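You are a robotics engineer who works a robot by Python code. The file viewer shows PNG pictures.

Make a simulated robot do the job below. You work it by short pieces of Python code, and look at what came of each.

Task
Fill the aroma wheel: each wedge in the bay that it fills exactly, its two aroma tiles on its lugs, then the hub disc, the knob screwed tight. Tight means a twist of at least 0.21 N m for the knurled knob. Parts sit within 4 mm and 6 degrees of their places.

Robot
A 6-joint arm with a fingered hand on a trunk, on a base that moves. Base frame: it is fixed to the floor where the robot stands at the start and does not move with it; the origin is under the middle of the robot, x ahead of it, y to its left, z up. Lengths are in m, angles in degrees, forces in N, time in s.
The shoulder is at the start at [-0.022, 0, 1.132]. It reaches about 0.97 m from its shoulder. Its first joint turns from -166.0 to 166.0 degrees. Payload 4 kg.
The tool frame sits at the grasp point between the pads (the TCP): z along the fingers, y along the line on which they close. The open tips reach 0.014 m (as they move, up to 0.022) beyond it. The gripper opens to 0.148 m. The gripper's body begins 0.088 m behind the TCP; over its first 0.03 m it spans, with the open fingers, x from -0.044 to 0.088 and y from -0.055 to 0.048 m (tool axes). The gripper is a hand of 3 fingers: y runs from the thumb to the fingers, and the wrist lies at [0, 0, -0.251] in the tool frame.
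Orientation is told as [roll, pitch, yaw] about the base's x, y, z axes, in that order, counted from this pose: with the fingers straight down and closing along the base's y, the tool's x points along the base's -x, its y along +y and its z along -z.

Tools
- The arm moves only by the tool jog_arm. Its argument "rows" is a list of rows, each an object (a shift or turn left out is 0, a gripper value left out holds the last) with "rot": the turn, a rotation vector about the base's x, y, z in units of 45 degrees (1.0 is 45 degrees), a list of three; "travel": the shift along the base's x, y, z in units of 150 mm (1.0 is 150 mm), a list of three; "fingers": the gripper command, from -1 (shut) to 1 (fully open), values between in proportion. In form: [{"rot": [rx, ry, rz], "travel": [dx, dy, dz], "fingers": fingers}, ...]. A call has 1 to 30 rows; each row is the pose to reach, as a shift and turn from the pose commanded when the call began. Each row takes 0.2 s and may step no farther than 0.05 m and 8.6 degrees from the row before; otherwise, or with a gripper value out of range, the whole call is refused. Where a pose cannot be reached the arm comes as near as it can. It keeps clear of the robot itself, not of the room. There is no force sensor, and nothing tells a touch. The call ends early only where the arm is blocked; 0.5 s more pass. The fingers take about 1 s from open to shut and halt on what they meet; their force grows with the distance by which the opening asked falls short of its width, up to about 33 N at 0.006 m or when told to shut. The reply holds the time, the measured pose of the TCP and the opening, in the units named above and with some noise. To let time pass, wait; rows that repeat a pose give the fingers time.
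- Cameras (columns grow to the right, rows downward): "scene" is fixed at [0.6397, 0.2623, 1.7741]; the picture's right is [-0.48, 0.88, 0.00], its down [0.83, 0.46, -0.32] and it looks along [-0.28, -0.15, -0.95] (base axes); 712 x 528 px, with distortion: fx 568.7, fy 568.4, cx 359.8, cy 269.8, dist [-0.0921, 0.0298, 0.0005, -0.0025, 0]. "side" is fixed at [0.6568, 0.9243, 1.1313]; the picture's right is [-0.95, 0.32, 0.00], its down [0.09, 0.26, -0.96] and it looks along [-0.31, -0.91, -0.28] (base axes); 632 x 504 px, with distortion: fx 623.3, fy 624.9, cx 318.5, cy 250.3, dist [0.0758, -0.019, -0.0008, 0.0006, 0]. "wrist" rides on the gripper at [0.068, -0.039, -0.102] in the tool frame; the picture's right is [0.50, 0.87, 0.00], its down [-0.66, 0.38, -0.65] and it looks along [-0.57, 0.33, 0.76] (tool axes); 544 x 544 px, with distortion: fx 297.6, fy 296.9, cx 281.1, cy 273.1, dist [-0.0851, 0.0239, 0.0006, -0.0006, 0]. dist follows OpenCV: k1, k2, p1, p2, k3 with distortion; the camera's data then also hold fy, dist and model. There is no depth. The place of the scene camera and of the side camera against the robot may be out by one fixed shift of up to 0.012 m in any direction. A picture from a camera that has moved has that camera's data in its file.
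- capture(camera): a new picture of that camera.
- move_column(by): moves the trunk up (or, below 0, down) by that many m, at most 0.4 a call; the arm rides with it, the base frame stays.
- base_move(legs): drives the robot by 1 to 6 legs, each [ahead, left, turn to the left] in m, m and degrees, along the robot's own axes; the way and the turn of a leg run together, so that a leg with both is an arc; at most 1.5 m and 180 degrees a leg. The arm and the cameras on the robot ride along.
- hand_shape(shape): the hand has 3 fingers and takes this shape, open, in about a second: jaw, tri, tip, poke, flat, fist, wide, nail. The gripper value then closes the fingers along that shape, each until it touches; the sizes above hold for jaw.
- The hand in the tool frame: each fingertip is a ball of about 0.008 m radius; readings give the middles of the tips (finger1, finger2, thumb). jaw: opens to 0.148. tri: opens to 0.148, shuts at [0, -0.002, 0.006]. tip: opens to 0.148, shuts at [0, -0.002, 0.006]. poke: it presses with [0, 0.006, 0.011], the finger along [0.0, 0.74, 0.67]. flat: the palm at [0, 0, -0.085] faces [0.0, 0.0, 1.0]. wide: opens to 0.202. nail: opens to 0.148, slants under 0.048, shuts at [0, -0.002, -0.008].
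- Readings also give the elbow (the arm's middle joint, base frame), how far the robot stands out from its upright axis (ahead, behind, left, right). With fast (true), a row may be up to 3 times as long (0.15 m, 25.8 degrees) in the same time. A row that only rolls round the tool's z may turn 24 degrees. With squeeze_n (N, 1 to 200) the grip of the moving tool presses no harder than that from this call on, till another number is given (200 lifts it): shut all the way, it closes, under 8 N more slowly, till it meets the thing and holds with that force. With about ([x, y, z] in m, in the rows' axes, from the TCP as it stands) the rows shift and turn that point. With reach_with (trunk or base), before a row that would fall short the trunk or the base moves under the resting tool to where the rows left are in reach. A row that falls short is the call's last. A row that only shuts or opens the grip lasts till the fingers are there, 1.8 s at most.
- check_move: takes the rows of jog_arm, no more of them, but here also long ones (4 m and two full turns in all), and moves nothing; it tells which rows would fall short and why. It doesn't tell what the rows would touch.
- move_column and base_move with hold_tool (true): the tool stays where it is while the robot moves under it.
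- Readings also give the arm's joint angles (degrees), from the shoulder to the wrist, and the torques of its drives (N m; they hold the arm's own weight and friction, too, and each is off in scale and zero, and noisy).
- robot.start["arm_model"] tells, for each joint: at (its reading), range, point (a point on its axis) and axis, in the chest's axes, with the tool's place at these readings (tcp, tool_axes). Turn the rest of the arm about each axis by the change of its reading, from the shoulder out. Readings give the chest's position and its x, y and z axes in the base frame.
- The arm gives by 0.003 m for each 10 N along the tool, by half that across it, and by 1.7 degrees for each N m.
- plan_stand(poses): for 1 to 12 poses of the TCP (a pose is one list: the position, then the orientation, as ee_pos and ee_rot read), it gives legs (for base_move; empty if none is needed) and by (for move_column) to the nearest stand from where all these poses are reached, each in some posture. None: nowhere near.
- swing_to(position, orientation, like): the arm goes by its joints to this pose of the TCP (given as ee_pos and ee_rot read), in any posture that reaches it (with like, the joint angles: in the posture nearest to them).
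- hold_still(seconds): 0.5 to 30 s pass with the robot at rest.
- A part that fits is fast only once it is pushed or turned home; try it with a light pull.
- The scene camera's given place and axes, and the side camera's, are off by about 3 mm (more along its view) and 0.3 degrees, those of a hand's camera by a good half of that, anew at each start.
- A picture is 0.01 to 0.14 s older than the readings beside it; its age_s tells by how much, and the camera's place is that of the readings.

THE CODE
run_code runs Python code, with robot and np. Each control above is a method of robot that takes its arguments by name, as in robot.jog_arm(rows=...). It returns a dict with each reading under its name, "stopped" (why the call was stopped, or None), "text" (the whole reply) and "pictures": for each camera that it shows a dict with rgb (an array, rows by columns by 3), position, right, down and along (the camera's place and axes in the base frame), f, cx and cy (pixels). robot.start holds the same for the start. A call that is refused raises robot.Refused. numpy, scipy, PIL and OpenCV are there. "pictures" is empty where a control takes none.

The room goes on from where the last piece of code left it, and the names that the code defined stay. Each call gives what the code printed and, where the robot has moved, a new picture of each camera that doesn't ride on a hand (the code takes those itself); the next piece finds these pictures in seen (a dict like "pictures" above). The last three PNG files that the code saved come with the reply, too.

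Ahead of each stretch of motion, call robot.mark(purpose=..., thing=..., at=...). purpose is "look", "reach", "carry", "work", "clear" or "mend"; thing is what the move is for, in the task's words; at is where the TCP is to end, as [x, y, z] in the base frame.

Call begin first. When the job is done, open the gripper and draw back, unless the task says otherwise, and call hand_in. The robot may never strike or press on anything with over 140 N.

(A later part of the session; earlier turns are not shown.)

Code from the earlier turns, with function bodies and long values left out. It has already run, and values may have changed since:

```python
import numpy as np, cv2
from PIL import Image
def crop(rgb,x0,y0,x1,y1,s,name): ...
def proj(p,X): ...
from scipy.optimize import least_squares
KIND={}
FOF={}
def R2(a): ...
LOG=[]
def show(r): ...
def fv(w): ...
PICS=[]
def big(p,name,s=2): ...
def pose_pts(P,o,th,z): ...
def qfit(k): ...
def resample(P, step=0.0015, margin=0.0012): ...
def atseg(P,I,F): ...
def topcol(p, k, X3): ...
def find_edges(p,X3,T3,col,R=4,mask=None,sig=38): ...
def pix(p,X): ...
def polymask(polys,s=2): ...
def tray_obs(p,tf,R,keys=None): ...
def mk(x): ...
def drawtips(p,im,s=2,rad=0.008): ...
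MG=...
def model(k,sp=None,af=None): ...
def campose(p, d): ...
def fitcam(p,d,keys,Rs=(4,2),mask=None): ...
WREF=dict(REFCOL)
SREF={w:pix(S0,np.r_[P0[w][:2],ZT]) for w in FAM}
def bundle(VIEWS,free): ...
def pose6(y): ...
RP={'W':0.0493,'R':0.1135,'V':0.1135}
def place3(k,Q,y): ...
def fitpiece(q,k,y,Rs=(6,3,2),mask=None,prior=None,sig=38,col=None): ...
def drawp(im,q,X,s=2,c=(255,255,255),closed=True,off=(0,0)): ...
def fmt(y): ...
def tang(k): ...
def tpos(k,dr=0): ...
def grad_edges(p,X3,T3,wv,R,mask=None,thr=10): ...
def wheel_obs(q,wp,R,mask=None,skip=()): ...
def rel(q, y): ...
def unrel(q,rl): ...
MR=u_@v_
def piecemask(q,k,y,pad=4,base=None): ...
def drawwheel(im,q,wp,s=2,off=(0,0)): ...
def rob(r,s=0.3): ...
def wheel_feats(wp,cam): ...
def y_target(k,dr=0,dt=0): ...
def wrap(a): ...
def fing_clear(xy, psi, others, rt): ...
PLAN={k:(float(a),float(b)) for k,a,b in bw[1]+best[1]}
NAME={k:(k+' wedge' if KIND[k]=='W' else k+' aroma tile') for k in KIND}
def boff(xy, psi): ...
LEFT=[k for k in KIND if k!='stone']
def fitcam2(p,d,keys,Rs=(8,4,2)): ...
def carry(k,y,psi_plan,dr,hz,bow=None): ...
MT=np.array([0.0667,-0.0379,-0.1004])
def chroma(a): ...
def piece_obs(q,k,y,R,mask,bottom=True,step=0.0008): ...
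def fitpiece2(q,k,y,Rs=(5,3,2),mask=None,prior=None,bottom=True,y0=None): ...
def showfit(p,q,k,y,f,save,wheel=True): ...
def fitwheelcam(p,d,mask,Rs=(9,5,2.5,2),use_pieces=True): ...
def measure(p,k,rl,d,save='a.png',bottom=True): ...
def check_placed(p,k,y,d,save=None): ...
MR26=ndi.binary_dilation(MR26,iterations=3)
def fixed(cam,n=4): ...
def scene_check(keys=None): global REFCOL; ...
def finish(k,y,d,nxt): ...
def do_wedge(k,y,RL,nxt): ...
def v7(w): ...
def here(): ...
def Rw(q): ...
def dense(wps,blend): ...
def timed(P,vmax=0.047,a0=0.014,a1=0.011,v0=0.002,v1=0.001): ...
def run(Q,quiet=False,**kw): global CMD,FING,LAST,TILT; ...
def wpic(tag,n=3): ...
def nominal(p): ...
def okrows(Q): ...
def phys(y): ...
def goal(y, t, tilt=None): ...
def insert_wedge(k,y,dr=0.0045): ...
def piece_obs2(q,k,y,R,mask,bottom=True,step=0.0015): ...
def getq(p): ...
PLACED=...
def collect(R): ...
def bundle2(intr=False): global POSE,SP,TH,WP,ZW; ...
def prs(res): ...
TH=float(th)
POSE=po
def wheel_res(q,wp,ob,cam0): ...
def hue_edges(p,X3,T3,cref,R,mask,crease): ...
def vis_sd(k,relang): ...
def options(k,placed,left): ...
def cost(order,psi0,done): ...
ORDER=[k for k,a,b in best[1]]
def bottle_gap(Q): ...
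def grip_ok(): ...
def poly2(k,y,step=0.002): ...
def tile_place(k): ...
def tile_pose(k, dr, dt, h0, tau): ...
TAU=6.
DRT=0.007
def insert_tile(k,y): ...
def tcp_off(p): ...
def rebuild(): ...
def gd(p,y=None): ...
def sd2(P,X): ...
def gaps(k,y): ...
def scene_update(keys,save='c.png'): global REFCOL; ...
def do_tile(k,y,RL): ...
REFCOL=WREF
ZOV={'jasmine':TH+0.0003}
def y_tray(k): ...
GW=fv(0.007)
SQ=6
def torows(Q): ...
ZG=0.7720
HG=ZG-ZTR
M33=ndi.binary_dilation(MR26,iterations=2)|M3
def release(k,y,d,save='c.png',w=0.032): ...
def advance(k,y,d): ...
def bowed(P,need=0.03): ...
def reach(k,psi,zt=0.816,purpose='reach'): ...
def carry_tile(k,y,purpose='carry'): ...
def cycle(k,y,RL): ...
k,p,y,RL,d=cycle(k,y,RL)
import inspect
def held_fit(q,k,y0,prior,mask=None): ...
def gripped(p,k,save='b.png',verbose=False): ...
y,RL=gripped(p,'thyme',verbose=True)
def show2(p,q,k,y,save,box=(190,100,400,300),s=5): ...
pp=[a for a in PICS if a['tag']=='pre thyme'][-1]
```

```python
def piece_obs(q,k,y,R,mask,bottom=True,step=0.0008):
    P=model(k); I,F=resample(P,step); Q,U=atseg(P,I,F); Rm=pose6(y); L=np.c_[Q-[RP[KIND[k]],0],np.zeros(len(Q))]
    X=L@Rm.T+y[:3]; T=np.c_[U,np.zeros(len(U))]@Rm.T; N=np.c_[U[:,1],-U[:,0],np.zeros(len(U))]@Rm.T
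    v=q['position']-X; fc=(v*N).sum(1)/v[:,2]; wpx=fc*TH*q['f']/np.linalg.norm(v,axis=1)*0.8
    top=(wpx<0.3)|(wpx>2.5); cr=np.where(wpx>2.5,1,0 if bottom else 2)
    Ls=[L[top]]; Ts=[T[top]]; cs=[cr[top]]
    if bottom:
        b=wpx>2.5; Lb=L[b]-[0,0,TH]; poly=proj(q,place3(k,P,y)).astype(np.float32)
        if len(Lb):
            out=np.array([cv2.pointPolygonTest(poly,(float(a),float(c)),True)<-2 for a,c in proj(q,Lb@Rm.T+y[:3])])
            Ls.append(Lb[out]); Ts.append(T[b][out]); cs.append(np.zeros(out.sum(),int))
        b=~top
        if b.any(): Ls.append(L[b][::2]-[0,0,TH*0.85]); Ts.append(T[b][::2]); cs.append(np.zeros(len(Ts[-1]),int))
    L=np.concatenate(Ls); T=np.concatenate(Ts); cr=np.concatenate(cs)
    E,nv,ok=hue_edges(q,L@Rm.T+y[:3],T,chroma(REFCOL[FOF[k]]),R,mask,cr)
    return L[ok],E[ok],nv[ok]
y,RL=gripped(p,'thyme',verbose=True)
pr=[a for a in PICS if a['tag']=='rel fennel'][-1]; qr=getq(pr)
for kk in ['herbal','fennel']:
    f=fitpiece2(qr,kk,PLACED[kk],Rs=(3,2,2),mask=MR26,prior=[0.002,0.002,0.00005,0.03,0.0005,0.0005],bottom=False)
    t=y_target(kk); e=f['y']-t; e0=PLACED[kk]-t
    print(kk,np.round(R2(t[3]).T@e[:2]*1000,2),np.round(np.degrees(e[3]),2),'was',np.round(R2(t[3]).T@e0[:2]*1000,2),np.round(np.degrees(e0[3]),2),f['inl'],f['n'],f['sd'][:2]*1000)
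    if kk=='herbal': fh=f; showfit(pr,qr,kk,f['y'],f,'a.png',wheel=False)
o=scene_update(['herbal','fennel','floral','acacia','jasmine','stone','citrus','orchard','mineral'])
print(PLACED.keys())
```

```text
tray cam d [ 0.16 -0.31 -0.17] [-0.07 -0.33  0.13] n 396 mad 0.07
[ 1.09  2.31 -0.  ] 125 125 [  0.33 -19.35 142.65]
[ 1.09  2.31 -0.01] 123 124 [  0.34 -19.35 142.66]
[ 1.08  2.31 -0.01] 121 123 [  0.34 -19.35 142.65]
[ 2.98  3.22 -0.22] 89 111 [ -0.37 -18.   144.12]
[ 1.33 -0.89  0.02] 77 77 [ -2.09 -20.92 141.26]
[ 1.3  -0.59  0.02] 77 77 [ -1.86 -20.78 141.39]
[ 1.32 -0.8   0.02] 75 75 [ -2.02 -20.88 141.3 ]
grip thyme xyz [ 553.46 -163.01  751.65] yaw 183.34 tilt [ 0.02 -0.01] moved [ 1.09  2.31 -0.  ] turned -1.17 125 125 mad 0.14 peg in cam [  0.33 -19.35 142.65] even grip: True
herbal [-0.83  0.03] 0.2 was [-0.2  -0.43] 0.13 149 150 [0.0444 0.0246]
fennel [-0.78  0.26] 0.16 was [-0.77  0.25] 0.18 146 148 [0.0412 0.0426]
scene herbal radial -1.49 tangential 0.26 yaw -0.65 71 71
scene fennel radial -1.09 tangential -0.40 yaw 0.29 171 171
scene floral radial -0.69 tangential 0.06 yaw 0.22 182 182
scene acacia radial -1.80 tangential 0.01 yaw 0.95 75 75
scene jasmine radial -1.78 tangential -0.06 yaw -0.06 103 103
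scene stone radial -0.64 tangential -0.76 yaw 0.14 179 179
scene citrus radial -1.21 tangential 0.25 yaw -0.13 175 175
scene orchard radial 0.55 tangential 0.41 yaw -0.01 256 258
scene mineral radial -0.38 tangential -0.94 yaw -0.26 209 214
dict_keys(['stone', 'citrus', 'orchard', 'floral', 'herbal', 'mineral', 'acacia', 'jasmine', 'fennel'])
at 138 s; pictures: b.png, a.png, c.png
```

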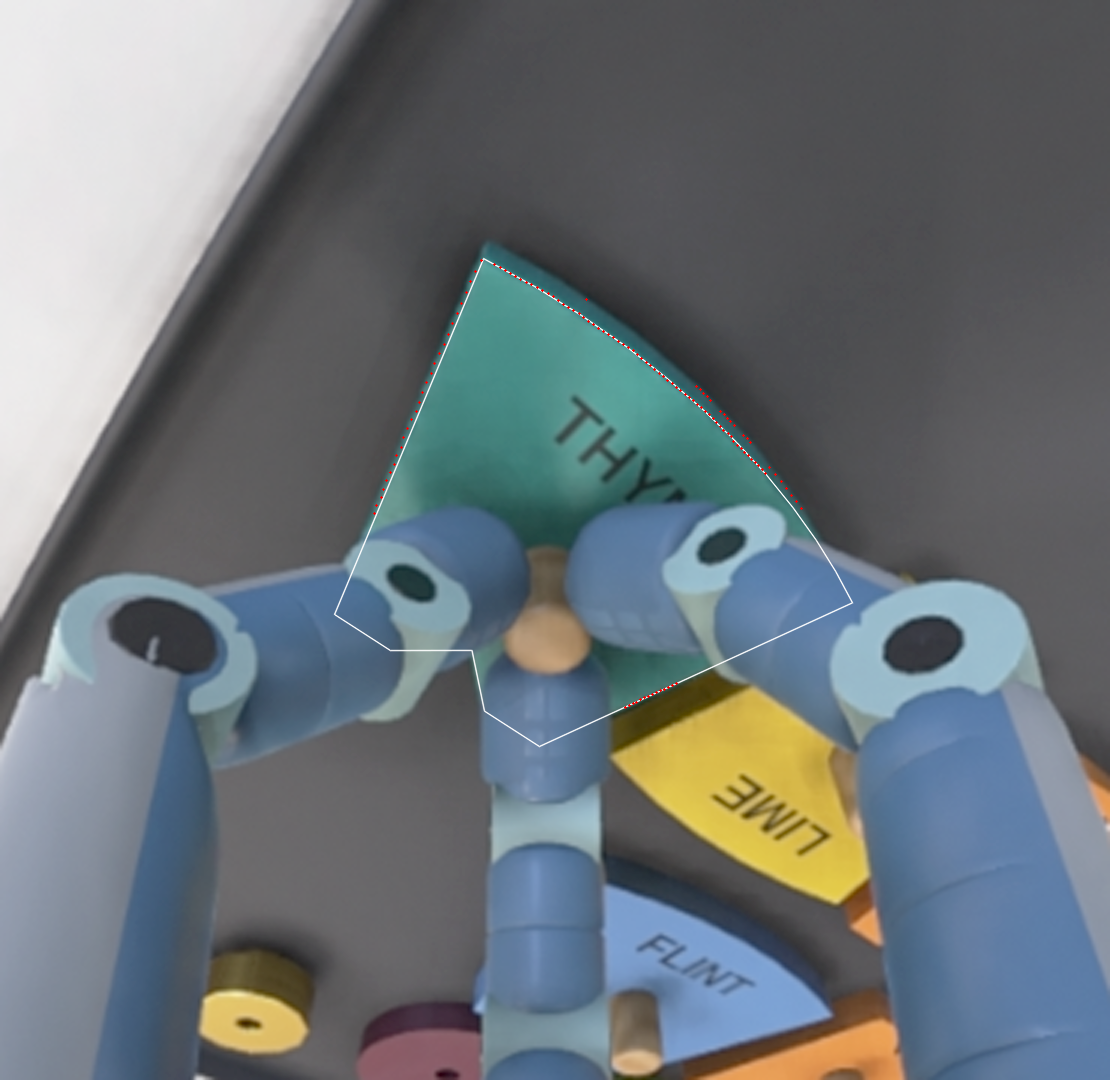

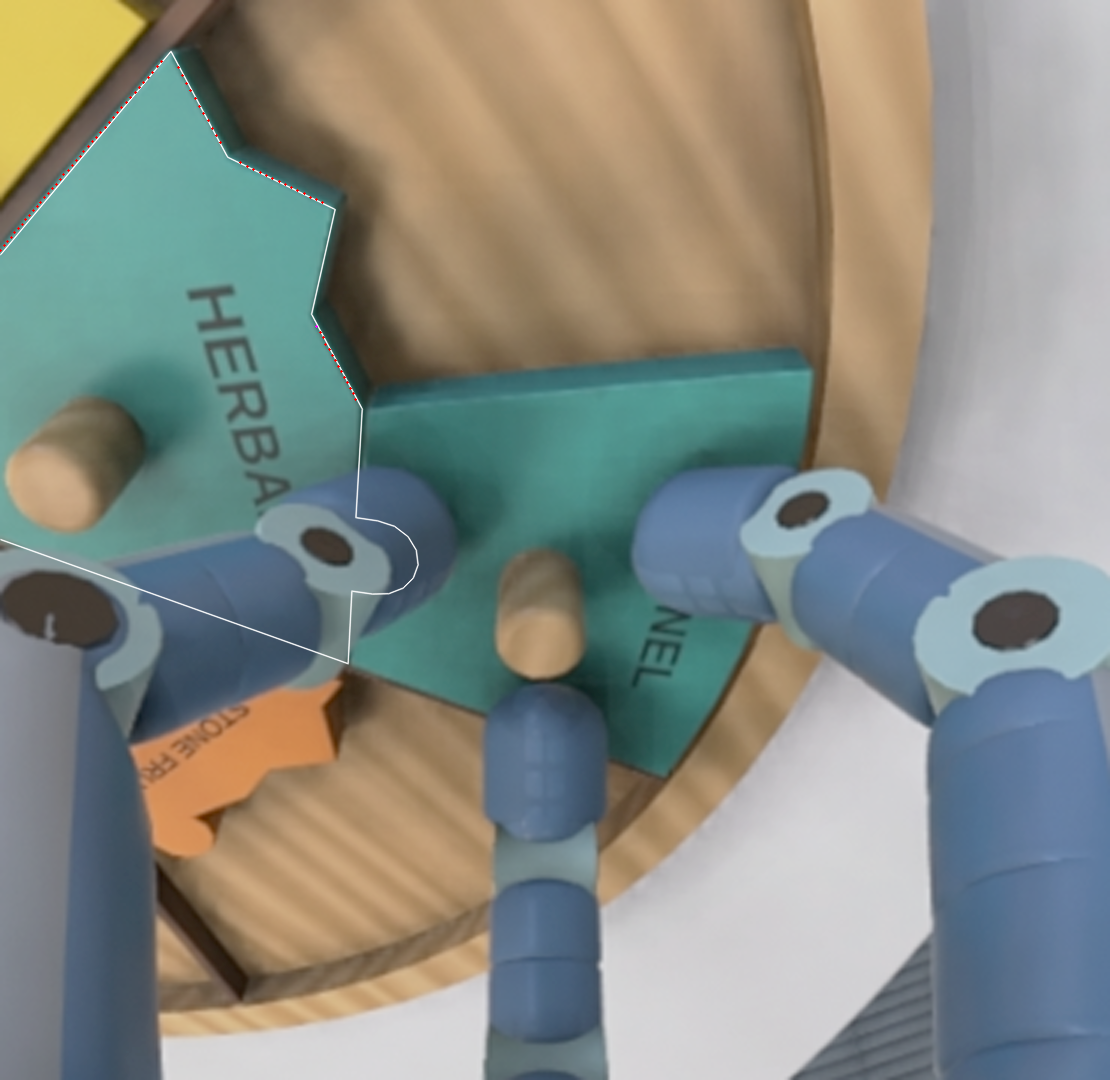

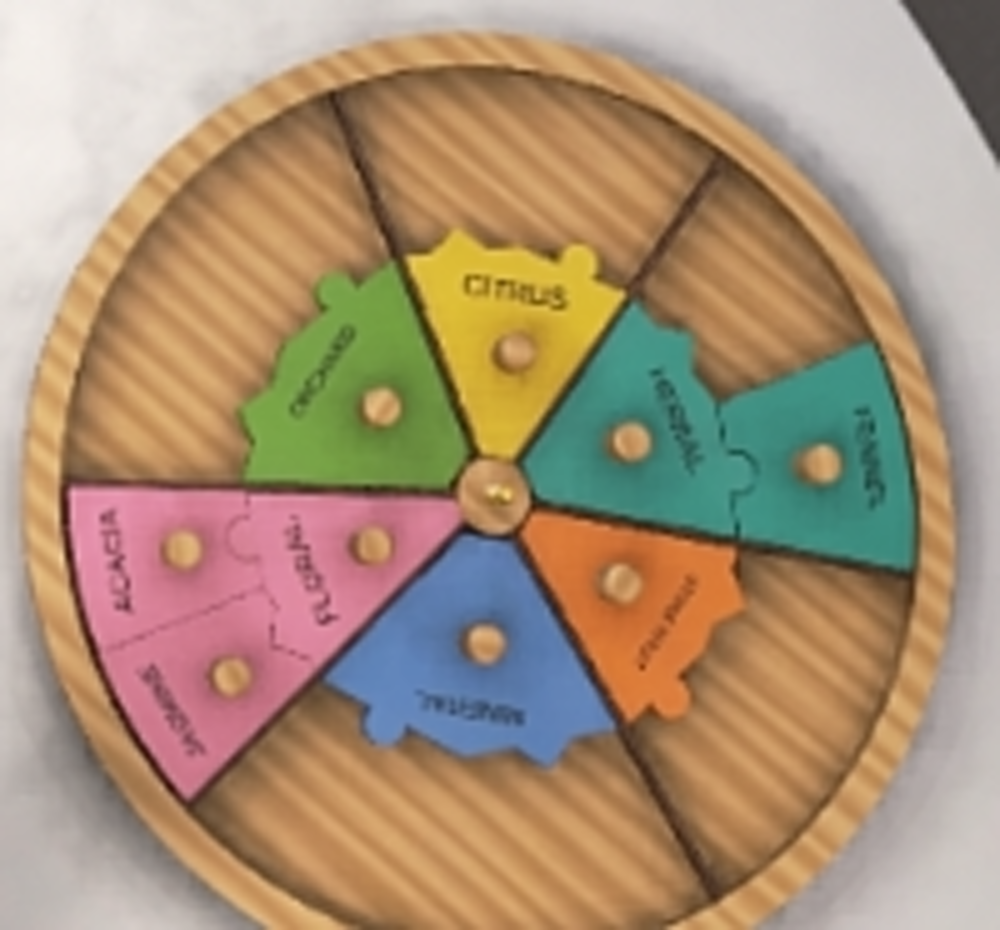

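```python
PLACED['herbal']=fh['y']; rebuild()
def measure(p,k,rl,d,save='a.png',bottom=True):
    qn=nominal(p); y=unrel(qn,rl); pr=[0.002,0.002,0.0004,0.05,0.007,0.007]
    fs=[fitpiece2(qn,k,y,Rs=Rs,mask=MG,prior=pr,bottom=bottom) for Rs in [(3,2,2),(5,3,2)]]; fs=[f for f in fs if f is not None]; fs.sort(key=lambda f:-f['inl']); f=fs[0]
    rl2=rel(qn,f['y'])
    f6=fitpiece2(qn,k,f['y'],Rs=(2,),mask=MG,bottom=bottom)
    q,d,n,mad,sd=fitwheelcam(p,d,MG|piecemask(qn,k,f['y'])); p['d']=d
    print('in hand moved',np.round((f['y']-y)[:3]*1000,2),np.round(np.degrees((f['y']-y)[3:]),2),'peg in cam',np.round(rl2[1]*1000,2))
    y=unrel(q,rl2); p['y']=y; p['k']=k; p['q']={a:q[a] for a in ('position','right','down','along')}
    print('cam d',np.round(d[:3]*1000,2),np.round(np.degrees(d[3:]),2),'n',n,'mad %.2f'%mad,'sd',np.round(sd[:3]*1000,2))
    print('piece',fmt(y),'n',f['n'],f['inl'],'mad %.2f'%f['mad'],'sd',np.round(f['sd'][:3]*1000,2),'| free:',fmt(unrel(q,rel(qn,f6['y']))))
    t=y_target(k); e=(y-t); a=t[3]; er=R2(a).T@e[:2]
    print('OFF target: radial %.2f tangential %.2f z %.2f yaw %.2f'%(er[0]*1000,er[1]*1000,e[2]*1000,(np.degrees(e[3])+180)%360-180))
    if save: showfit(p,q,k,y,f,save)
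    return y,rl2,d,q
def refresh(kk,pr):
    qr=getq(pr); f=fitpiece2(qr,kk,PLACED[kk],Rs=(3,2,2),mask=MR26,prior=[0.001,0.001,0.00005,0.015,0.0005,0.0005],bottom=False)
    if f is None: return
    t=y_target(kk); e=f['y']-t; e0=PLACED[kk]-t; good=f['inl']>70 and f['inl']>0.9*f['n'] and f['sd'][:2].max()<0.0002
    print('refresh',kk,np.round(R2(t[3]).T@e[:2]*1000,2),np.round(np.degrees(e[3]),2),'was',np.round(R2(t[3]).T@e0[:2]*1000,2),np.round(np.degrees(e0[3]),2),f['inl'],f['n'],good)
    if good: PLACED[kk]=f['y']
def cycle(k,y,RL):
    assert grip_ok()
    p,y,RL,d,ok=do_tile(k,y,RL)
    if not ok: print('STOP'); return k,p,y,RL,d
    f,f6=release(k,y,d,save='a.png'); e=f['y']-y_target(k); refresh(FOF[k],PICS[-1])
    assert np.linalg.norm(e[:2])<0.0025
    if k==ORDER[-1]: return k,PICS[-1],y,RL,d
    nk=ORDER[ORDER.index(k)+1]; p=reach(nk,PLAN[nk][0]); yy,rl=gripped(p,nk); scene_update([j for j in PLACED if FOF[j]==FOF[k]])
    return nk,p,yy,rl,d
print(ORDER,LEFT)
k,p,y,RL,d=cycle(k,y,RL)
```

```text
['acacia', 'jasmine', 'fennel', 'thyme', 'lemon', 'lime', 'flint', 'chalk', 'pear', 'quince', 'peach', 'apricot'] ['peach', 'apricot', 'lemon', 'lime', 'thyme', 'pear', 'quince', 'flint', 'chalk']
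aim thyme dr -0.90 dt 0.30 {'wedge': 0.47, 'mate': 0.19, 'rib': 0.23, 'rim': 2.11}
rows 20 t 142.4 cmd [  0.3961   0.5124   0.7972 -13.9114  -0.9054   2.366    5.1753] err mm [-0.3 -0.2 -0.3] rot [1.1, 5.5, -13.7] w 0.0065 stop None
[[0.0105, 0.0048, 0.0067], [-0.0097, 0.0063, 0.0052], [-0.0009, -0.0114, 0.0061]] bottle gap 0.185
Traceback (most recent call last):
  File "code68", line 33, in <module>
    k,p,y,RL,d=cycle(k,y,RL)
               ~~~~~^^^^^^^^
  File "code68", line 25, in cycle
    p,y,RL,d,ok=do_tile(k,y,RL)
                ~~~~~~~^^^^^^^^
  File "code53", line 3, in do_tile
    p=carry_tile(k,y); y,RL,d,q=measure(p,k,RL,np.zeros(6)); rebuild()
                                ~~~~~~~^^^^^^^^^^^^^^^^^^^^
  File "code68", line 5, in measure
    fs=[fitpiece2(qn,k,y,Rs=Rs,mask=MG,prior=pr,bottom=bottom) for Rs in [(3,2,2),(5,3,2)]]; fs=[f for f in fs if f is not None]; fs.sort(key=lambda f:-f['inl']); f=fs[0]
                                                                                                                                                                     ~~^^^
IndexError: list index out of range
at 142 s; pictures: scene, side
```

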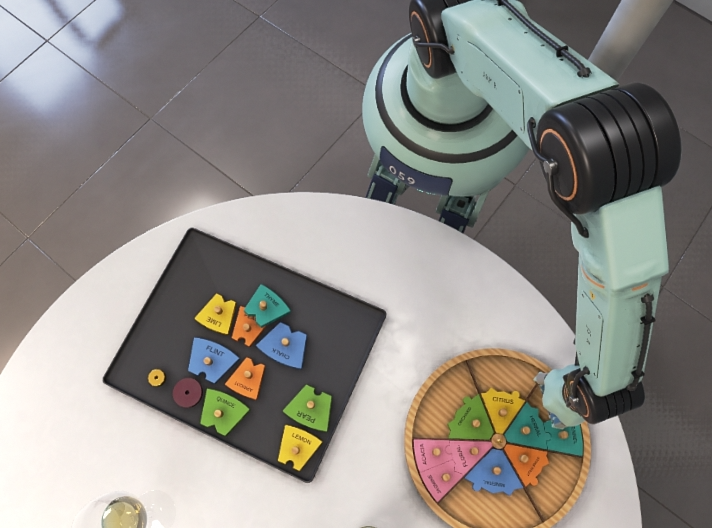

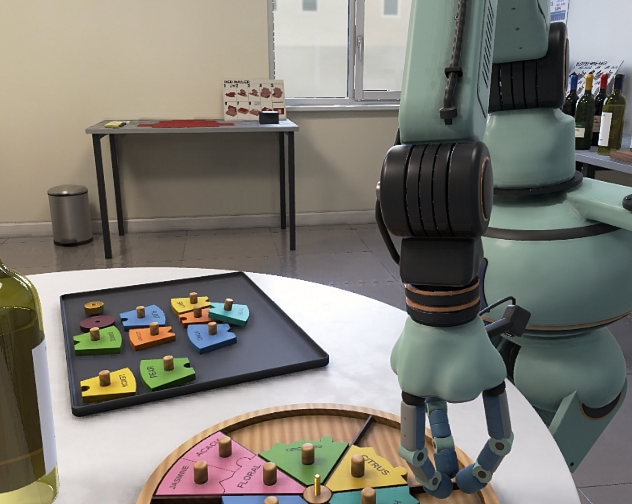

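```python
S=fixed('scene'); crop(S['rgb'],180,265,330,385,7,'a.png')
D=fixed('side'); crop(D['rgb'],140,280,280,360,8,'b.png')
for L in LOG[-26:]:
    t=np.array(L['fingertips']); print(L['time'],np.round(L['cmd'],4),L['grip_width'],np.round(np.hypot(t[:,0],t[:,1])*1000,1),t[:,2]*1000)
print(LAST['text'])
```

```text
76.7 [  0.5019   0.2654   0.7774 -95.7952  -0.5946  20.9266   0.2975] 0.0317 [23.1 22.5 23.3] [5.8 4.8 5.1]
79.0 [  0.5056   0.2642   0.7772 -95.7952  -1.      20.9266   0.2975] 0.0107 [11.7 12.8 12.8] [5.2 6.  4.8]
82.5 [   0.5549    0.4797    0.794  -170.4886   -1.        0.        0.    ] 0.0107 [11.7 12.8 12.4] [5.2 5.6 5.7]
83.8 [   0.5502    0.4769    0.7794 -169.3468   -1.        0.        0.    ] 0.0106 [10.2 12.8 12.4] [5.1 5.6 5.7]
84.9 [   0.5502    0.4769    0.7794 -169.3468   -0.5946    0.        0.    ] 0.0309 [22.2 21.4 22.6] [4.8 6.1 6. ]
89.6 [   0.6162    0.0783    0.7707 -185.       -1.        0.        0.    ] 0.0082 [12.7 14.4  9.1] [5.1 5.  6. ]
90.7 [   0.6162    0.0783    0.7997 -185.       -1.        0.        0.    ] 0.0093 [12.3 14.4  9.1] [5.5 5.  4.9]
95.1 [  0.5725   0.368    0.7938 -61.7086  -1.      -4.84    -4.9173] 0.0101 [13.1 14.4  9.1] [4.9 5.  4.9]
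97.2 [  0.5681   0.3719   0.7785 -61.2621  -1.      -0.7157  -0.9377] 0.0093 [13.1 14.4  9.1] [4.9 5.  4.9]
98.2 [  0.5681   0.3719   0.7785 -61.2621  -0.5946  -0.7157  -0.9377] 0.0309 [22.5 23.4 22.3] [5.6 4.7 6.3]
103.2 [  0.6252  -0.1288   0.7707 -60.      -1.       0.       0.    ] 0.011 [12.5 12.8 13.6] [5.9 4.7 4.8]
107.1 [  0.6055   0.4034   0.7954 -93.2981  -1.      -3.3573  -5.2154] 0.0 [6.2 7.1 6.8] [6.9 6.8 6.9]
110.8 [  0.6669   0.0486   0.7805 -96.7     -0.9054   0.       0.    ] 0.0163 [10.3 13.6 15.7] [3.6 5.2 5.2]
111.5 [  0.6669   0.0486   0.7825 -96.7     -0.6216   0.       0.    ] 0.0223 [14.1 16.8 18.4] [3.4 5.4 4.6]
113.4 [  0.6639   0.0427   0.7825 -92.8389  -0.9054   0.       0.    ] 0.0123 [10.8 12.3 12.5] [4.7 5.1 5.1]
116.3 [  0.6057   0.4034   0.7969 -95.1409  -0.9054  -3.3864  -5.0325] 0.0119 [10.8 11.8 12.5] [4.7 4.2 5.1]
118.3 [  0.6017   0.4069   0.7781 -95.5109  -0.9054  -0.7529  -0.3923] 0.0121 [10.4 13.5 12.5] [4.7 5.1 5.1]
119.4 [  0.6017   0.4069   0.7781 -95.5109  -0.5676  -0.7529  -0.3923] 0.0317 [24.  23.9 24.2] [5.4 6.4 5.6]
122.1 [   0.6835    0.0872    0.782  -105.       -0.5676    0.        0.    ] 0.032 [24.4 23.9 24.2] [6.4 6.4 5.6]
124.1 [   0.6829    0.0881    0.7708 -105.       -0.9054    0.        0.    ] 0.0124 [10.9 11.7 13.6] [5.8 5.3 5. ]
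128.5 [ 0.4386  0.5617  0.7963 13.6672 -0.9054  4.2063  3.3897] 0.0135 [10.9 11.7 13.6] [5.8 5.3 5. ]
130.6 [ 0.4422  0.5571  0.7779 13.3146 -0.9054 -0.2856  0.9218] 0.013 [10.9 12.8 13.6] [5.8 4.7 5. ]
131.9 [ 0.4422  0.5571  0.7779 13.3146 -0.5676 -0.2856  0.9218] 0.0312 [23.8 22.2 23.8] [5.9 5.8 6.1]
136.3 [ 0.5513 -0.1635  0.782  15.     -0.5676  0.      0.    ] 0.0328 [23.8 23.7 23.8] [5.9 6.1 6.1]
138.0 [ 0.5511 -0.1628  0.7718 15.     -0.9054  0.      0.    ] 0.0105 [11.2 12.6 12. ] [4.9 5.5 5.9]
142.4 [  0.3961   0.5124   0.7972 -13.9114  -0.9054   2.366    5.1753] 0.0065 [11.5 11.6 11.4] [6.7 5.2 6.1]
time: 142.4
ee_pos: [0.3958, 0.5122, 0.7969]
ee_rot: [1.1, 5.5, -13.7]
grip_width: 0.0065
shape: jaw
fingertips: [[0.0105, 0.0048, 0.0067], [-0.0097, 0.0063, 0.0052], [-0.0009, -0.0114, 0.0061]]
joint angles: [-47.3, 48.5, 0.0, 96.4, -0.2, 32.0, -28.9]
joint torques: [-2.2, -21.1, 0.57, -4.29, 0.05, 0.12, -0.09]
elbow: [0.2955, 0.333, 1.3265]
joints allow a turn about the tool's z of: [200.0, -140.0]
trunk travel left (down, up): [-0.281, 0.036]
robot x, y, heading: [0.0863, 0.1073, 0.1]
stands out: [0.392, 0.273, 0.454, 0.26]
chest position: [0.0329, 0.109, 1.1357]
chest axes: [[0.9921, 0.0, -0.1252], [0.0, 1.0, 0.0], [0.1252, 0.0, 0.9921]]
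at 142 s; pictures: a.png, b.png
```

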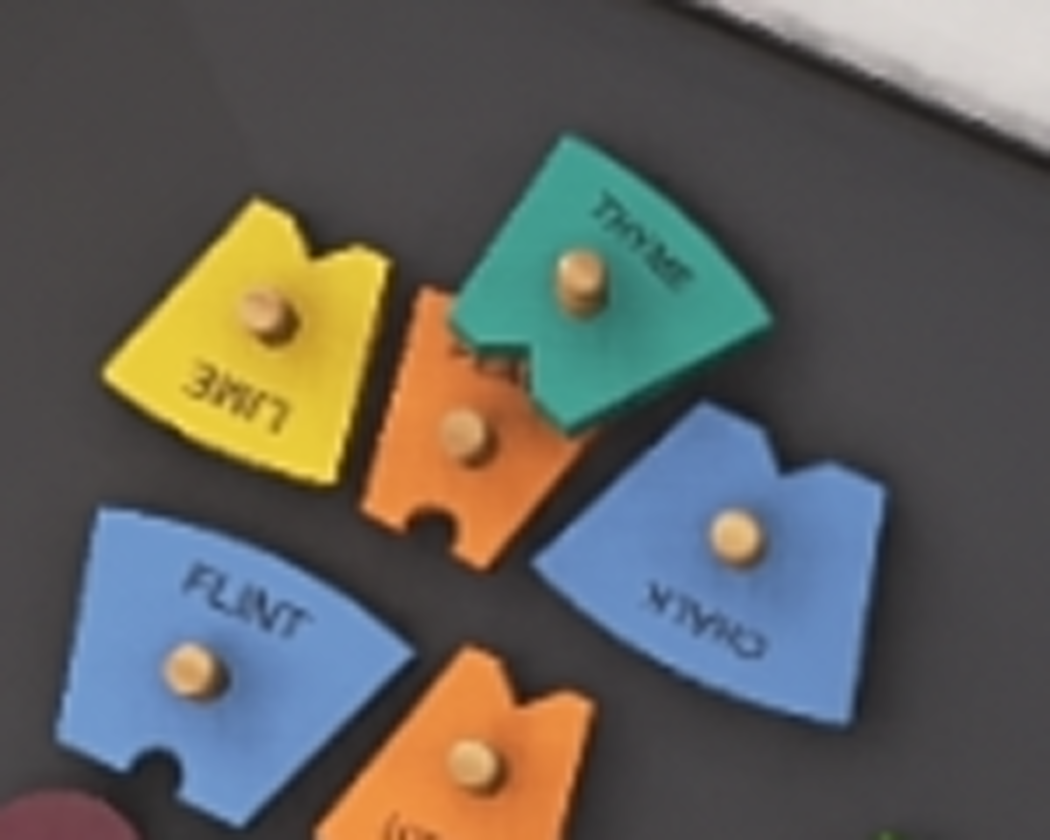

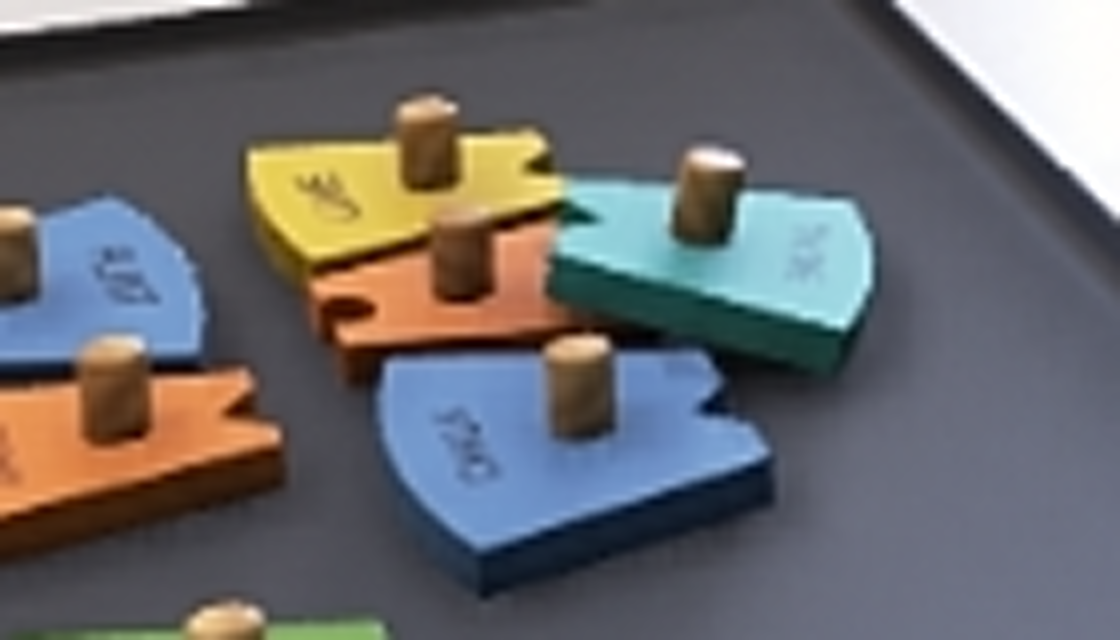

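```python
Rt_cam=MR  # rows: camera axes in tool frame
for a in PICS:
    if 'y' in a and 'q' in a and a['tag'].split()[0] not in ('rel','pre'):
        q=getq(a); R_,t_=rel(q,a['y']); tt=MR.T@t_+MT; zz=MR.T@R_[:,2]; xx=MR.T@R_[:,0]
        r=a['r'] if isinstance(a.get('r'),dict) else {}
        tp=np.array(r.get('fingertips',np.zeros((3,3))))
        print('%-18s'%a['tag'],'t %.1f'%r.get('time',0),'peg base in tool',np.round(tt*1000,1),'tilt',np.round(np.degrees(zz[:2]),1),'yaw %.1f'%np.degrees(np.arctan2(xx[1],xx[0])),'w',r.get('grip_width'),np.round(np.hypot(tp[:,0],tp[:,1])*1000,1))
print([a['tag'] for a in PICS])
print(robot.start['text'] if 'text' in robot.start else '')
```

```text
hover citrus       t 0.0 peg base in tool [ 0.   0.2 17.6] tilt [ 0.3 -1.5] yaw -169.7 w None [0. 0. 0.]
in citrus          t 0.0 peg base in tool [-0.2 -0.2 16.9] tilt [ 0.7 -1.8] yaw -169.6 w None [0. 0. 0.]
grip orchard       t 0.0 peg base in tool [-0.5  1.1 20.7] tilt [-0.4 -0.1] yaw -115.2 w None [0. 0. 0.]
hover orchard      t 0.0 peg base in tool [-0.3  0.9 19.7] tilt [-0.8 -1.1] yaw -115.2 w None [0. 0. 0.]
mid orchard        t 0.0 peg base in tool [-0.3  0.8 19.8] tilt [-1.  -1.4] yaw -115.2 w None [0. 0. 0.]
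in orchard         t 0.0 peg base in tool [-0.3  0.8 19.7] tilt [-1.  -1.5] yaw -115.0 w None [0. 0. 0.]
grip floral        t 0.0 peg base in tool [ 0.6  1.3 21. ] tilt [-0.2 -0.4] yaw -173.7 w None [0. 0. 0.]
hover floral       t 0.0 peg base in tool [ 0.4  1.2 21. ] tilt [ 0.2 -0.9] yaw -173.7 w None [0. 0. 0.]
in floral          t 0.0 peg base in tool [ 0.1  1.  20.8] tilt [ 0.3 -1. ] yaw -173.4 w None [0. 0. 0.]
grip herbal        t 0.0 peg base in tool [-0.5  1.1 19.6] tilt [-0.3 -0.1] yaw 0.5 w None [0. 0. 0.]
hover herbal       t 0.0 peg base in tool [-0.9  1.3 19.4] tilt [-0.8 -0.1] yaw -0.6 w None [0. 0. 0.]
in herbal          t 0.0 peg base in tool [-0.7  1.2 19.7] tilt [-1.1 -0.1] yaw -0.9 w None [0. 0. 0.]
grip mineral       t 0.0 peg base in tool [-0.5  1.4 19.3] tilt [ 0.1 -0.6] yaw -5.3 w None [0. 0. 0.]
hover mineral      t 0.0 peg base in tool [-1.6  1.4 19. ] tilt [ 0.6 -0.2] yaw -7.9 w None [0. 0. 0.]
in mineral         t 0.0 peg base in tool [-1.3  1.  19. ] tilt [-0.  -0.1] yaw -8.0 w None [0. 0. 0.]
grip acacia        t 0.0 peg base in tool [-0.6  4.5 18.4] tilt [-0.3 -0.1] yaw 171.3 w None [0. 0. 0.]
hover acacia       t 0.0 peg base in tool [-0.5  4.6 17.5] tilt [-1.3  0.6] yaw 171.4 w None [0. 0. 0.]
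in acacia          t 0.0 peg base in tool [-0.5  4.4 17.3] tilt [-1.1  0.4] yaw 171.0 w None [0. 0. 0.]
grip jasmine       t 0.0 peg base in tool [-0.8  0.6 18.8] tilt [-0.3  0. ] yaw 116.9 w None [0. 0. 0.]
grip jasmine       t 0.0 peg base in tool [-5.1 -0.2 18.5] tilt [-0.2 -0.2] yaw 116.2 w None [0. 0. 0.]
grip jasmine       t 0.0 peg base in tool [-1.   0.5 20.4] tilt [-0.4 -0.1] yaw 115.1 w None [0. 0. 0.]
hover jasmine      t 0.0 peg base in tool [-0.7  0.5 20.6] tilt [-0.8  0.4] yaw 115.0 w None [0. 0. 0.]
in jasmine         t 0.0 peg base in tool [-1.3  0.7 20.4] tilt [-0.7  0.5] yaw 114.5 w None [0. 0. 0.]
grip fennel        t 0.0 peg base in tool [-0.5  0.9 19.5] tilt [ 0.3 -0.8] yaw 70.9 w None [0. 0. 0.]
hover fennel       t 0.0 peg base in tool [-0.6  0.6 19.3] tilt [0.4 0.2] yaw 70.6 w None [0. 0. 0.]
in fennel          t 0.0 peg base in tool [-0.7  0.7 19.1] tilt [ 0.9 -0.2] yaw 70.4 w None [0. 0. 0.]
grip thyme         t 0.0 peg base in tool [-1.   1.9 20.3] tilt [-0.3 -0.2] yaw 11.8 w None [0. 0. 0.]
['hover stone', 'hover2 stone', 'grip stone', 'hover place stone', 'low stone', 'in stone', 'rel stone', 'grip citrus', 'hover citrus', 'in citrus', 'rel citrus', 'grip orchard', 'hover orchard', 'mid orchard', 'in orchard', 'rel orchard', 'grip floral', 'hover floral', 'in floral', 'rel floral', 'grip herbal', 'hover herbal', 'in herbal', 'rel herbal', 'grip mineral', 'hover mineral', 'mend hover', 'mend grip', 'mend grip2', 'mend open', 'mend grip3', 'hover mineral', 'in mineral', 'rel mineral', 'grip acacia', 'lift acacia', 'hover acacia', 'in acacia', 'rel acacia', 'grip jasmine', 'hover jasmine', 'grip jasmine', 'open jasmine', 'grip jasmine', 'hover jasmine', 'in jasmine', 'rel jasmine', 'pre fennel', 'grip fennel', 'hover fennel', 'in fennel', 'rel fennel',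 'pre thyme', 'grip thyme', 'hover thyme']
time: 0.0
ee_pos: [0.3128, -0.2705, 0.9707]
ee_rot: [0.0, 0.0, -0.1]
grip_width: 0.1481
shape: jaw
fingertips: [[0.0718, 0.0416, 0.0058], [-0.0709, 0.0413, 0.006], [0.0004, -0.0822, 0.0064]]
joint angles: [40.0, 17.1, 0.0, 117.4, 7.1, 40.1, -135.2]
joint torques: [0.86, -14.2, 0.35, -5.23, -0.14, 0.04, -0.07]
elbow: [0.1341, -0.0927, 1.4618]
trunk travel left (down, up): [-0.281, 0.036]
robot x, y, heading: [-0.0012, 0.0027, 0.1]
stands out: [0.396, 0.273, 0.336, 0.361]
chest position: [-0.0517, 0.0001, 1.1368]
chest axes: [[0.9921, 0.0, -0.1252], [0.0, 1.0, 0.0], [0.1252, 0.0, 0.9921]]
at 142 s; pictures: none, as the robot has not moved
```

```python
P=model('thyme'); dP=np.roll(P,-1,0)-P; an=np.degrees(np.arctan2(dP[:,1],dP[:,0])); turn=np.abs(wrap(an-np.roll(an,1)))
print(np.round(P[turn>15]*1000,1), RP)
print({j:np.round(y_tray(j)[:4],4) for j in LEFT}, LEFT, ZOV)
print(SQ,HG,ZG,GW,DRT,TAU)
```

```text
[[ 85.1 -23.6]
 [144.  -40.2]
 [144.5  38.5]
 [ 85.1  21.7]
 [ 85.1  10.4]
 [ 94.4   0. ]
 [ 85.1 -10.4]] {'W': 0.0493, 'R': 0.1135, 'V': 0.1135}
{'peach': array([ 0.5417, -0.0282,  0.7517,  3.2187]), 'apricot': array([0.6132, 0.0196, 0.7517, 0.078 ]), 'lemon': array([0.6855, 0.1602, 0.7517, 3.2195]), 'lime': array([ 0.5385, -0.0926,  0.7517,  0.0782]), 'pear': array([0.6052, 0.1445, 0.7517, 0.0776]), 'quince': array([0.6973, 0.011 , 0.7517, 3.218 ]), 'flint': array([ 0.6279, -0.0568,  0.7517,  3.2196]), 'chalk': array([0.5297, 0.046 , 0.7517, 0.0782])} ['peach', 'apricot', 'lemon', 'lime', 'pear', 'quince', 'flint', 'chalk'] {'jasmine': np.float64(0.01026283901874625)}
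6 0.020345173763916757 0.772 -0.9054054054054054 0.007 6.0
at 142 s; pictures: none, as the robot has not moved
```

```python
k='thyme'
C={'A':(144.0,-40.2),'B':(144.5,38.5),'C':(85.1,21.7),'D':(85.1,-23.6),'N':(94.4,0)}
us={'A':(567,133),'B':(773,320),'C':(568,428),'N':(530,345),'D':(450,318)}
ud={'A':(860,203),'B':(845,332),'C':(553,250)}
def fit6(sw):
    nm=lambda a:{'A':'B','B':'A','C':'D','D':'C','N':'N'}[a] if sw else a
    Ls=np.array([np.r_[np.array(C[nm(a)])/1000-[0.1135,0],0] for a in us]+[[0,0,0.016]]); Us=(np.array(list(us.values())+[(580,272)])+0.5)/7-0.5+(180,265)
    Ld=np.array([np.r_[np.array(C[nm(a)])/1000-[0.1135,0],0] for a in ud]+[[0,0,0.016]]); Ud=(np.array(list(ud.values())+[(715,155)])+0.5)/8-0.5+(140,280)
    res=lambda y:np.r_[(proj(S,Ls@pose6(y).T+y[:3])-Us).ravel(),(proj(D,Ld@pose6(y).T+y[:3])-Ud).ravel()]
    r=least_squares(res,[0.52,-0.04,0.757,3.1,0,0],x_scale=[1e-3]*3+[0.02]*3); return r
for sw in (0,1):
    r=fit6(sw); print(sw,fmt(r.x),np.round(r.fun,1))
REFCOL=SREF
for j in LEFT:
    f=fitpiece2(S,j,y_tray(j),Rs=(2,1.5),prior=[0.003,0.003,0.00005,0.05,0.0005,0.0005],bottom=False)
    print(j,np.round((f['y']-y_tray(j))[:2]*1000,2),np.round(np.degrees((f['y']-y_tray(j))[3]),2),f['inl'],f['n'])
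REFCOL=WREF
```

```text
0 xyz [493.11 -18.26 769.84] yaw 304.90 tilt [ 91.52 132.63] [-0.  -2.3  0.4  0.   0.3 -1.7  1.1 -1.4 -0.3 -3.4  0.2  6.  -0.1 -7.4  0.2 -0.8  0.7 -4.7 -3.7 13.6]
1 xyz [494.1  -21.24 760.42] yaw 166.20 tilt [ -0.79 -12.72] [ 0.3  0.1  0.2  0.2 -0.  -0.4  0.2 -0.1 -0.3 -0.5  0.3 -0.1 -0.8 -0.3 -0.  -0.4 -0.1  0.1 -0.1  0.8]
peach [-0.19  0.3 ] 0.09 98 98
apricot [-0.44  0.25] -0.02 176 176
lemon [0.   0.19] -0.11 214 214
lime [-0.17  0.03] -0.05 137 137
pear [-0.09 -0.11] -0.01 320 320
quince [-0.32 -0.46] -0.12 224 224
flint [0.02 0.24] -0.1 251 251
chalk [0.68 2.24] -1.97 180 180
at 142 s; pictures: none, as the robot has not moved
```

```python
yt=fit6(1).x
for i,a in enumerate(PICS):
    if a['tag'].split()[0] in ('grip','hover','mend','lift'): print(i,a['tag'],np.round(a['cmd'],4))
print([ (L['time'],np.round(L['cmd'][:4],3).tolist(),L['trunk travel left (down, up)'] if 'trunk travel left (down, up)' in L else None) for L in LOG[-6:]])
print(LOG[-1].keys())
```

```text
0 hover stone [  0.4624  -0.1398   0.805  -35.    ]
2 grip stone [  0.4617  -0.1372   0.7692 -35.    ]
3 hover place stone [ 0.5126  0.5138  0.797  39.76  ]
7 grip citrus [ 0.4495 -0.0027  0.7692 15.    ]
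8 hover citrus [   0.4521    0.4461    0.7912 -151.0563]
11 grip orchard [   0.5329    0.1353    0.772  -110.    ]
12 hover orchard [  0.4958   0.4103   0.7942 -33.7154]
16 grip floral [ 0.4374  0.1452  0.772  10.    ]
17 hover floral [  0.5434   0.4273   0.7941 -35.3283]
20 grip herbal [ 0.4616 -0.0702  0.772   5.    ]
21 hover herbal [  0.4627   0.4978   0.7941 -41.0758]
24 grip mineral [0.4472 0.0735 0.772  0.    ]
25 hover mineral [   0.5536    0.4784    0.7936 -166.6705]
26 mend hover [  0.5012   0.2576   0.7973 -95.7952  -0.4865  20.5266   0.2975]
27 mend grip [  0.5019   0.2659   0.7763 -95.7952  -1.      20.9266   0.2975]
28 mend grip2 [  0.5019   0.2654   0.7774 -95.7952  -1.      20.9266   0.2975]
29 mend open [  0.5019   0.2654   0.7774 -95.7952  -0.5946  20.9266   0.2975]
30 mend grip3 [  0.5056   0.2642   0.7772 -95.7952  -1.      20.9266   0.2975]
31 hover mineral [   0.5549    0.4797    0.794  -170.4886   -1.        0.        0.    ]
34 grip acacia [   0.6162    0.0783    0.7707 -185.       -1.        0.        0.    ]
35 lift acacia [   0.6162    0.0783    0.7997 -185.       -1.        0.        0.    ]
36 hover acacia [  0.5725   0.368    0.7938 -61.7086  -1.      -4.84    -4.9173]
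39 grip jasmine [  0.6252  -0.1288   0.7707 -60.      -1.       0.       0.    ]
40 hover jasmine [  0.6055   0.4034   0.7954 -93.2981  -1.      -3.3573  -5.2154]
41 grip jasmine [  0.6669   0.0486   0.7805 -96.7     -0.9054   0.       0.    ]
43 grip jasmine [  0.6639   0.0427   0.7825 -92.8389  -0.9054   0.       0.    ]
44 hover jasmine [  0.6057   0.4034   0.7969 -95.1409  -0.9054  -3.3864  -5.0325]
48 grip fennel [   0.6829    0.0881    0.7708 -105.       -0.9054    0.        0.    ]
49 hover fennel [ 0.4386  0.5617  0.7963 13.6672 -0.9054  4.2063  3.3897]
53 grip thyme [ 0.5511 -0.1628  0.7718 15.     -0.9054  0.      0.    ]
54 hover thyme [  0.3961   0.5124   0.7972 -13.9114  -0.9054   2.366    5.1753]
[(128.5, [0.439, 0.562, 0.796, 13.667], [-0.281, 0.036]), (130.6, [0.442, 0.557, 0.778, 13.315], [-0.281, 0.036]), (131.9, [0.442, 0.557, 0.778, 13.315], [-0.281, 0.036]), (136.3, [0.551, -0.163, 0.782, 15.0], [-0.281, 0.036]), (138.0, [0.551, -0.163, 0.772, 15.0], [-0.281, 0.036]), (142.4, [0.396, 0.512, 0.797, -13.911], [-0.281, 0.036])]
dict_keys(['stopped', 'text', 'time', 'ee_pos', 'ee_rot', 'grip_width', 'shape', 'fingertips', 'joint angles', 'joint torques', 'elbow', "joints allow a turn about the tool's z of", 'trunk travel left (down, up)', 'robot x, y, heading', 'stands out', 'chest position', 'chest axes', 'cmd'])
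at 142 s; pictures: none, as the robot has not moved
```

```python
def set_pose(j,yy): POSE[j]=np.r_[yy[:2]-R2(yy[3])@[RP[KIND[j]],0],yy[3]]
REFCOL=SREF
f=fitpiece2(S,'chalk',y_tray('chalk'),Rs=(3,2,1.5),prior=[0.003,0.003,0.00005,0.05,0.0005,0.0005],bottom=False); set_pose('chalk',f['y'])
f=fitpiece2(S,'thyme',yt,Rs=(2,1.5),prior=[0.001,0.001,0.0005,0.03,0.01,0.01],bottom=False); print(fmt(f['y']),f['inl'],f['n']); yt=f['y']
REFCOL=WREF
def reach_tilted(k,yk,psi,purpose='mend',zt=0.822):
    ax=pose6(yk)[:,2]; tl=np.degrees(yk[4:6]); b=np.r_[boff(yk[:2],psi),0]; h=here(); w=fv(0.032)
    g=yk[:3]+HG*ax-b
    Q=bowed(dense([h,np.r_[h[:2],zt,h[3:]],np.r_[g+0.04*ax,psi,w,tl],np.r_[g+0.010*ax,psi,w,tl]],[(0.015,0.06),(0.05,0.022)]))
    Q[:,4]=w; Q[0,4]=h[4]; okrows(Q)
    robot.mark(purpose=purpose,thing=NAME[k],at=[float(v) for v in g]); r=run(Q); print(r['fingertips'])
    return wpic('pre '+k)
def fit_tilted(p,k,yk,mask,save='b.png',prior=[0.002,0.002,0.0006,0.03,0.012,0.012]):
    qn=nominal(p); qn['mask']=mask|piecemask(qn,k,yk,pad=6)
    d,n,m=fitcam2(qn,np.zeros(6),[j for j in LEFT if j!=k]); q=campose(qn,d); p['d']=d; p['q']={a:q[a] for a in ('position','right','down','along')}
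    print('tray cam d',np.round(d[:3]*1000,2),np.round(np.degrees(d[3:]),2),'n',n,'mad %.2f'%m)
    f=held_fit(q,k,yk,prior,mask)[0]; p['y']=f['y']; p['k']=k
    print(fmt(f['y']),'moved',np.round((f['y']-yk)[:3]*1000,2),f['inl'],f['n'],'mad %.2f'%f['mad'],'peg in cam',np.round(rel(q,f['y'])[1]*1000,2))
    show2(p,q,k,f['y'],save,box=(170,80,410,310),s=4); return f['y'],q
p=reach_tilted('thyme',yt,-2)
y1,q=fit_tilted(p,'thyme',yt,M33); print(tcp_off(p)*1000,p['b']*1000)
```

```text
xyz [494.76 -21.52 760.39] yaw 166.57 tilt [ -1.23 -12.74] 185 185
Traceback (most recent call last):
  File "code74", line 21, in <module>
    p=reach_tilted('thyme',yt,-2)
  File "code74", line 11, in reach_tilted
    Q[:,4]=w; Q[0,4]=h[4]; okrows(Q)
                           ~~~~~~^^^
  File "code38", line 50, in okrows
    c=robot.check_move(rows=torows(Q))['text']; assert c.startswith('every'),c
                                                       ~~~~~~~~~~~~^^^^^^^^^
AssertionError: would fall short: row 14, 15, 16 (row 14: joint 6 at its end (1 is at the shoulder); short by 0.018 m and 2.0 degrees; another posture of the arm reaches the last pose; with reach_with the robot looks for a place from which the rows are in reach)
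fingertips at the last pose, as now bent (base frame): [[0.478, -0.015, 0.782], [0.498, -0.014, 0.786], [0.487, -0.031, 0.784]]
at 142 s; pictures: scene, side
```

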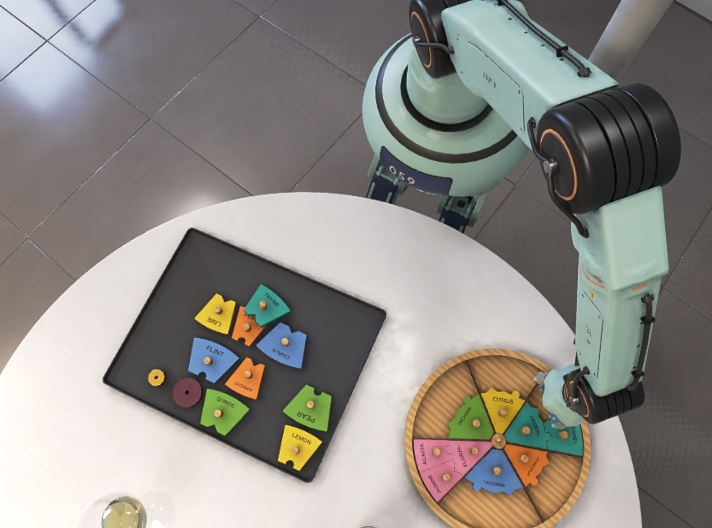

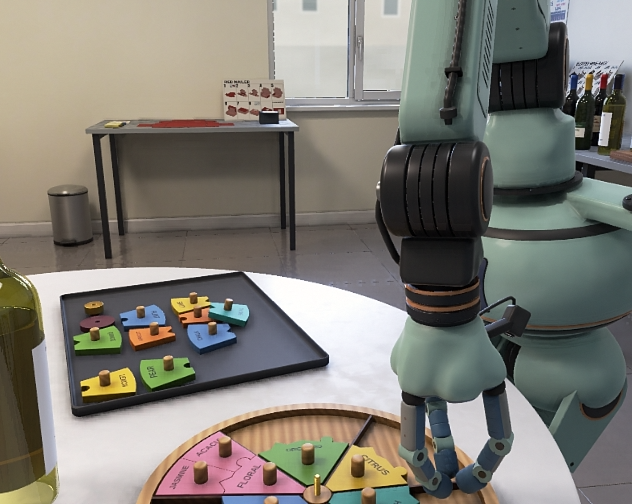

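```python
am=robot.start['arm_model']
print(am if not isinstance(am,dict) else {a:(b if a!='joints' else [(j['at'],j['range']) for j in b]) for a,b in am.items()})
def plan_tilted(yk,psi,tl,zt=0.822):
    ax=pose6(yk)[:,2]; b=np.r_[boff(yk[:2],psi),0]; h=here(); w=fv(0.032)
    ah=Rw(np.r_[0,0,0,psi,0,tl]).apply([0,0,1]); g=yk[:3]+0.0115*ax+(HG-0.0115)*ah-b
    Q=bowed(dense([h,np.r_[h[:2],zt,h[3:]],np.r_[g+0.04*ah,psi,w,tl],np.r_[g+0.010*ah,psi,w,tl]],[(0.015,0.06),(0.05,0.022)]))
    Q[:,4]=w; Q[0,4]=h[4]; return Q,g
for ty in (-12.7,-11,-10,-9,-8,-6):
    Q,g=plan_tilted(yt,-2,[-1.2,ty]); print(ty,robot.check_move(rows=torows(Q))['text'][:200])
```

```text
{'at': [39.99, 17.15, 0.0, 117.41, 7.14, 40.14, -135.24], 'range': [[-164.0, 164.0], [-84.0, 118.0], [0.0, 0.0], [2.0, 147.0], [-164.0, 164.0], [-115.0, 115.0], [-172.0, 172.0]], 'point': [[0.03, 0.0, -0.1675], [0.03, 0.0, 0.0], [0.0554, -0.0213, 0.1073], [0.1424, -0.0943, 0.3466], [0.2232, -0.1621, 0.2961], [0.3515, -0.2697, 0.1312], [0.3603, -0.2697, 0.0617]], 'axis': [[0.0, 0.0, -1.0], [0.6426, 0.7662, 0.0], [0.0, 0.0, 0.0], [0.6426, 0.7662, 0.0], [0.546, -0.458, -0.7016], [0.7045, 0.7042, 0.0886], [0.1251, -0.0004, -0.9921]], 'slides': [False, False, False, False, False, False, False], 'tcp': [0.3829, -0.2698, -0.1175], 'tool_axes': [[-0.9921, 0.0, -0.1251], [0.0, 1.0, -0.0004], [0.1251, -0.0004, -0.9921]]}
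-12.7 would fall short: row 14, 15, 16 (row 14: joint 6 at its end (1 is at the shoulder); short by 0.018 m and 1.0 degrees; another posture of the arm reaches the last pose; with reach_with the robot looks
-11 every row is in reach
fingertips at the last pose, as now bent (base frame): [[0.479, -0.015, 0.782], [0.498, -0.014, 0.786], [0.488, -0.031, 0.784]]
-10 every row is in reach
fingertips at the last pose, as now bent (base frame): [[0.479, -0.015, 0.782], [0.498, -0.014, 0.786], [0.488, -0.031, 0.784]]
-9 every row is in reach
fingertips at the last pose, as now bent (base frame): [[0.479, -0.015, 0.782], [0.499, -0.014, 0.786], [0.488, -0.031, 0.784]]
-8 every row is in reach
fingertips at the last pose, as now bent (base frame): [[0.479, -0.015, 0.783], [0.499, -0.014, 0.786], [0.488, -0.031, 0.784]]
-6 every row is in reach
fingertips at the last pose, as now bent (base frame): [[0.48, -0.015, 0.783], [0.499, -0.014, 0.785], [0.489, -0.031, 0.784]]
at 142 s; pictures: scene, side
```

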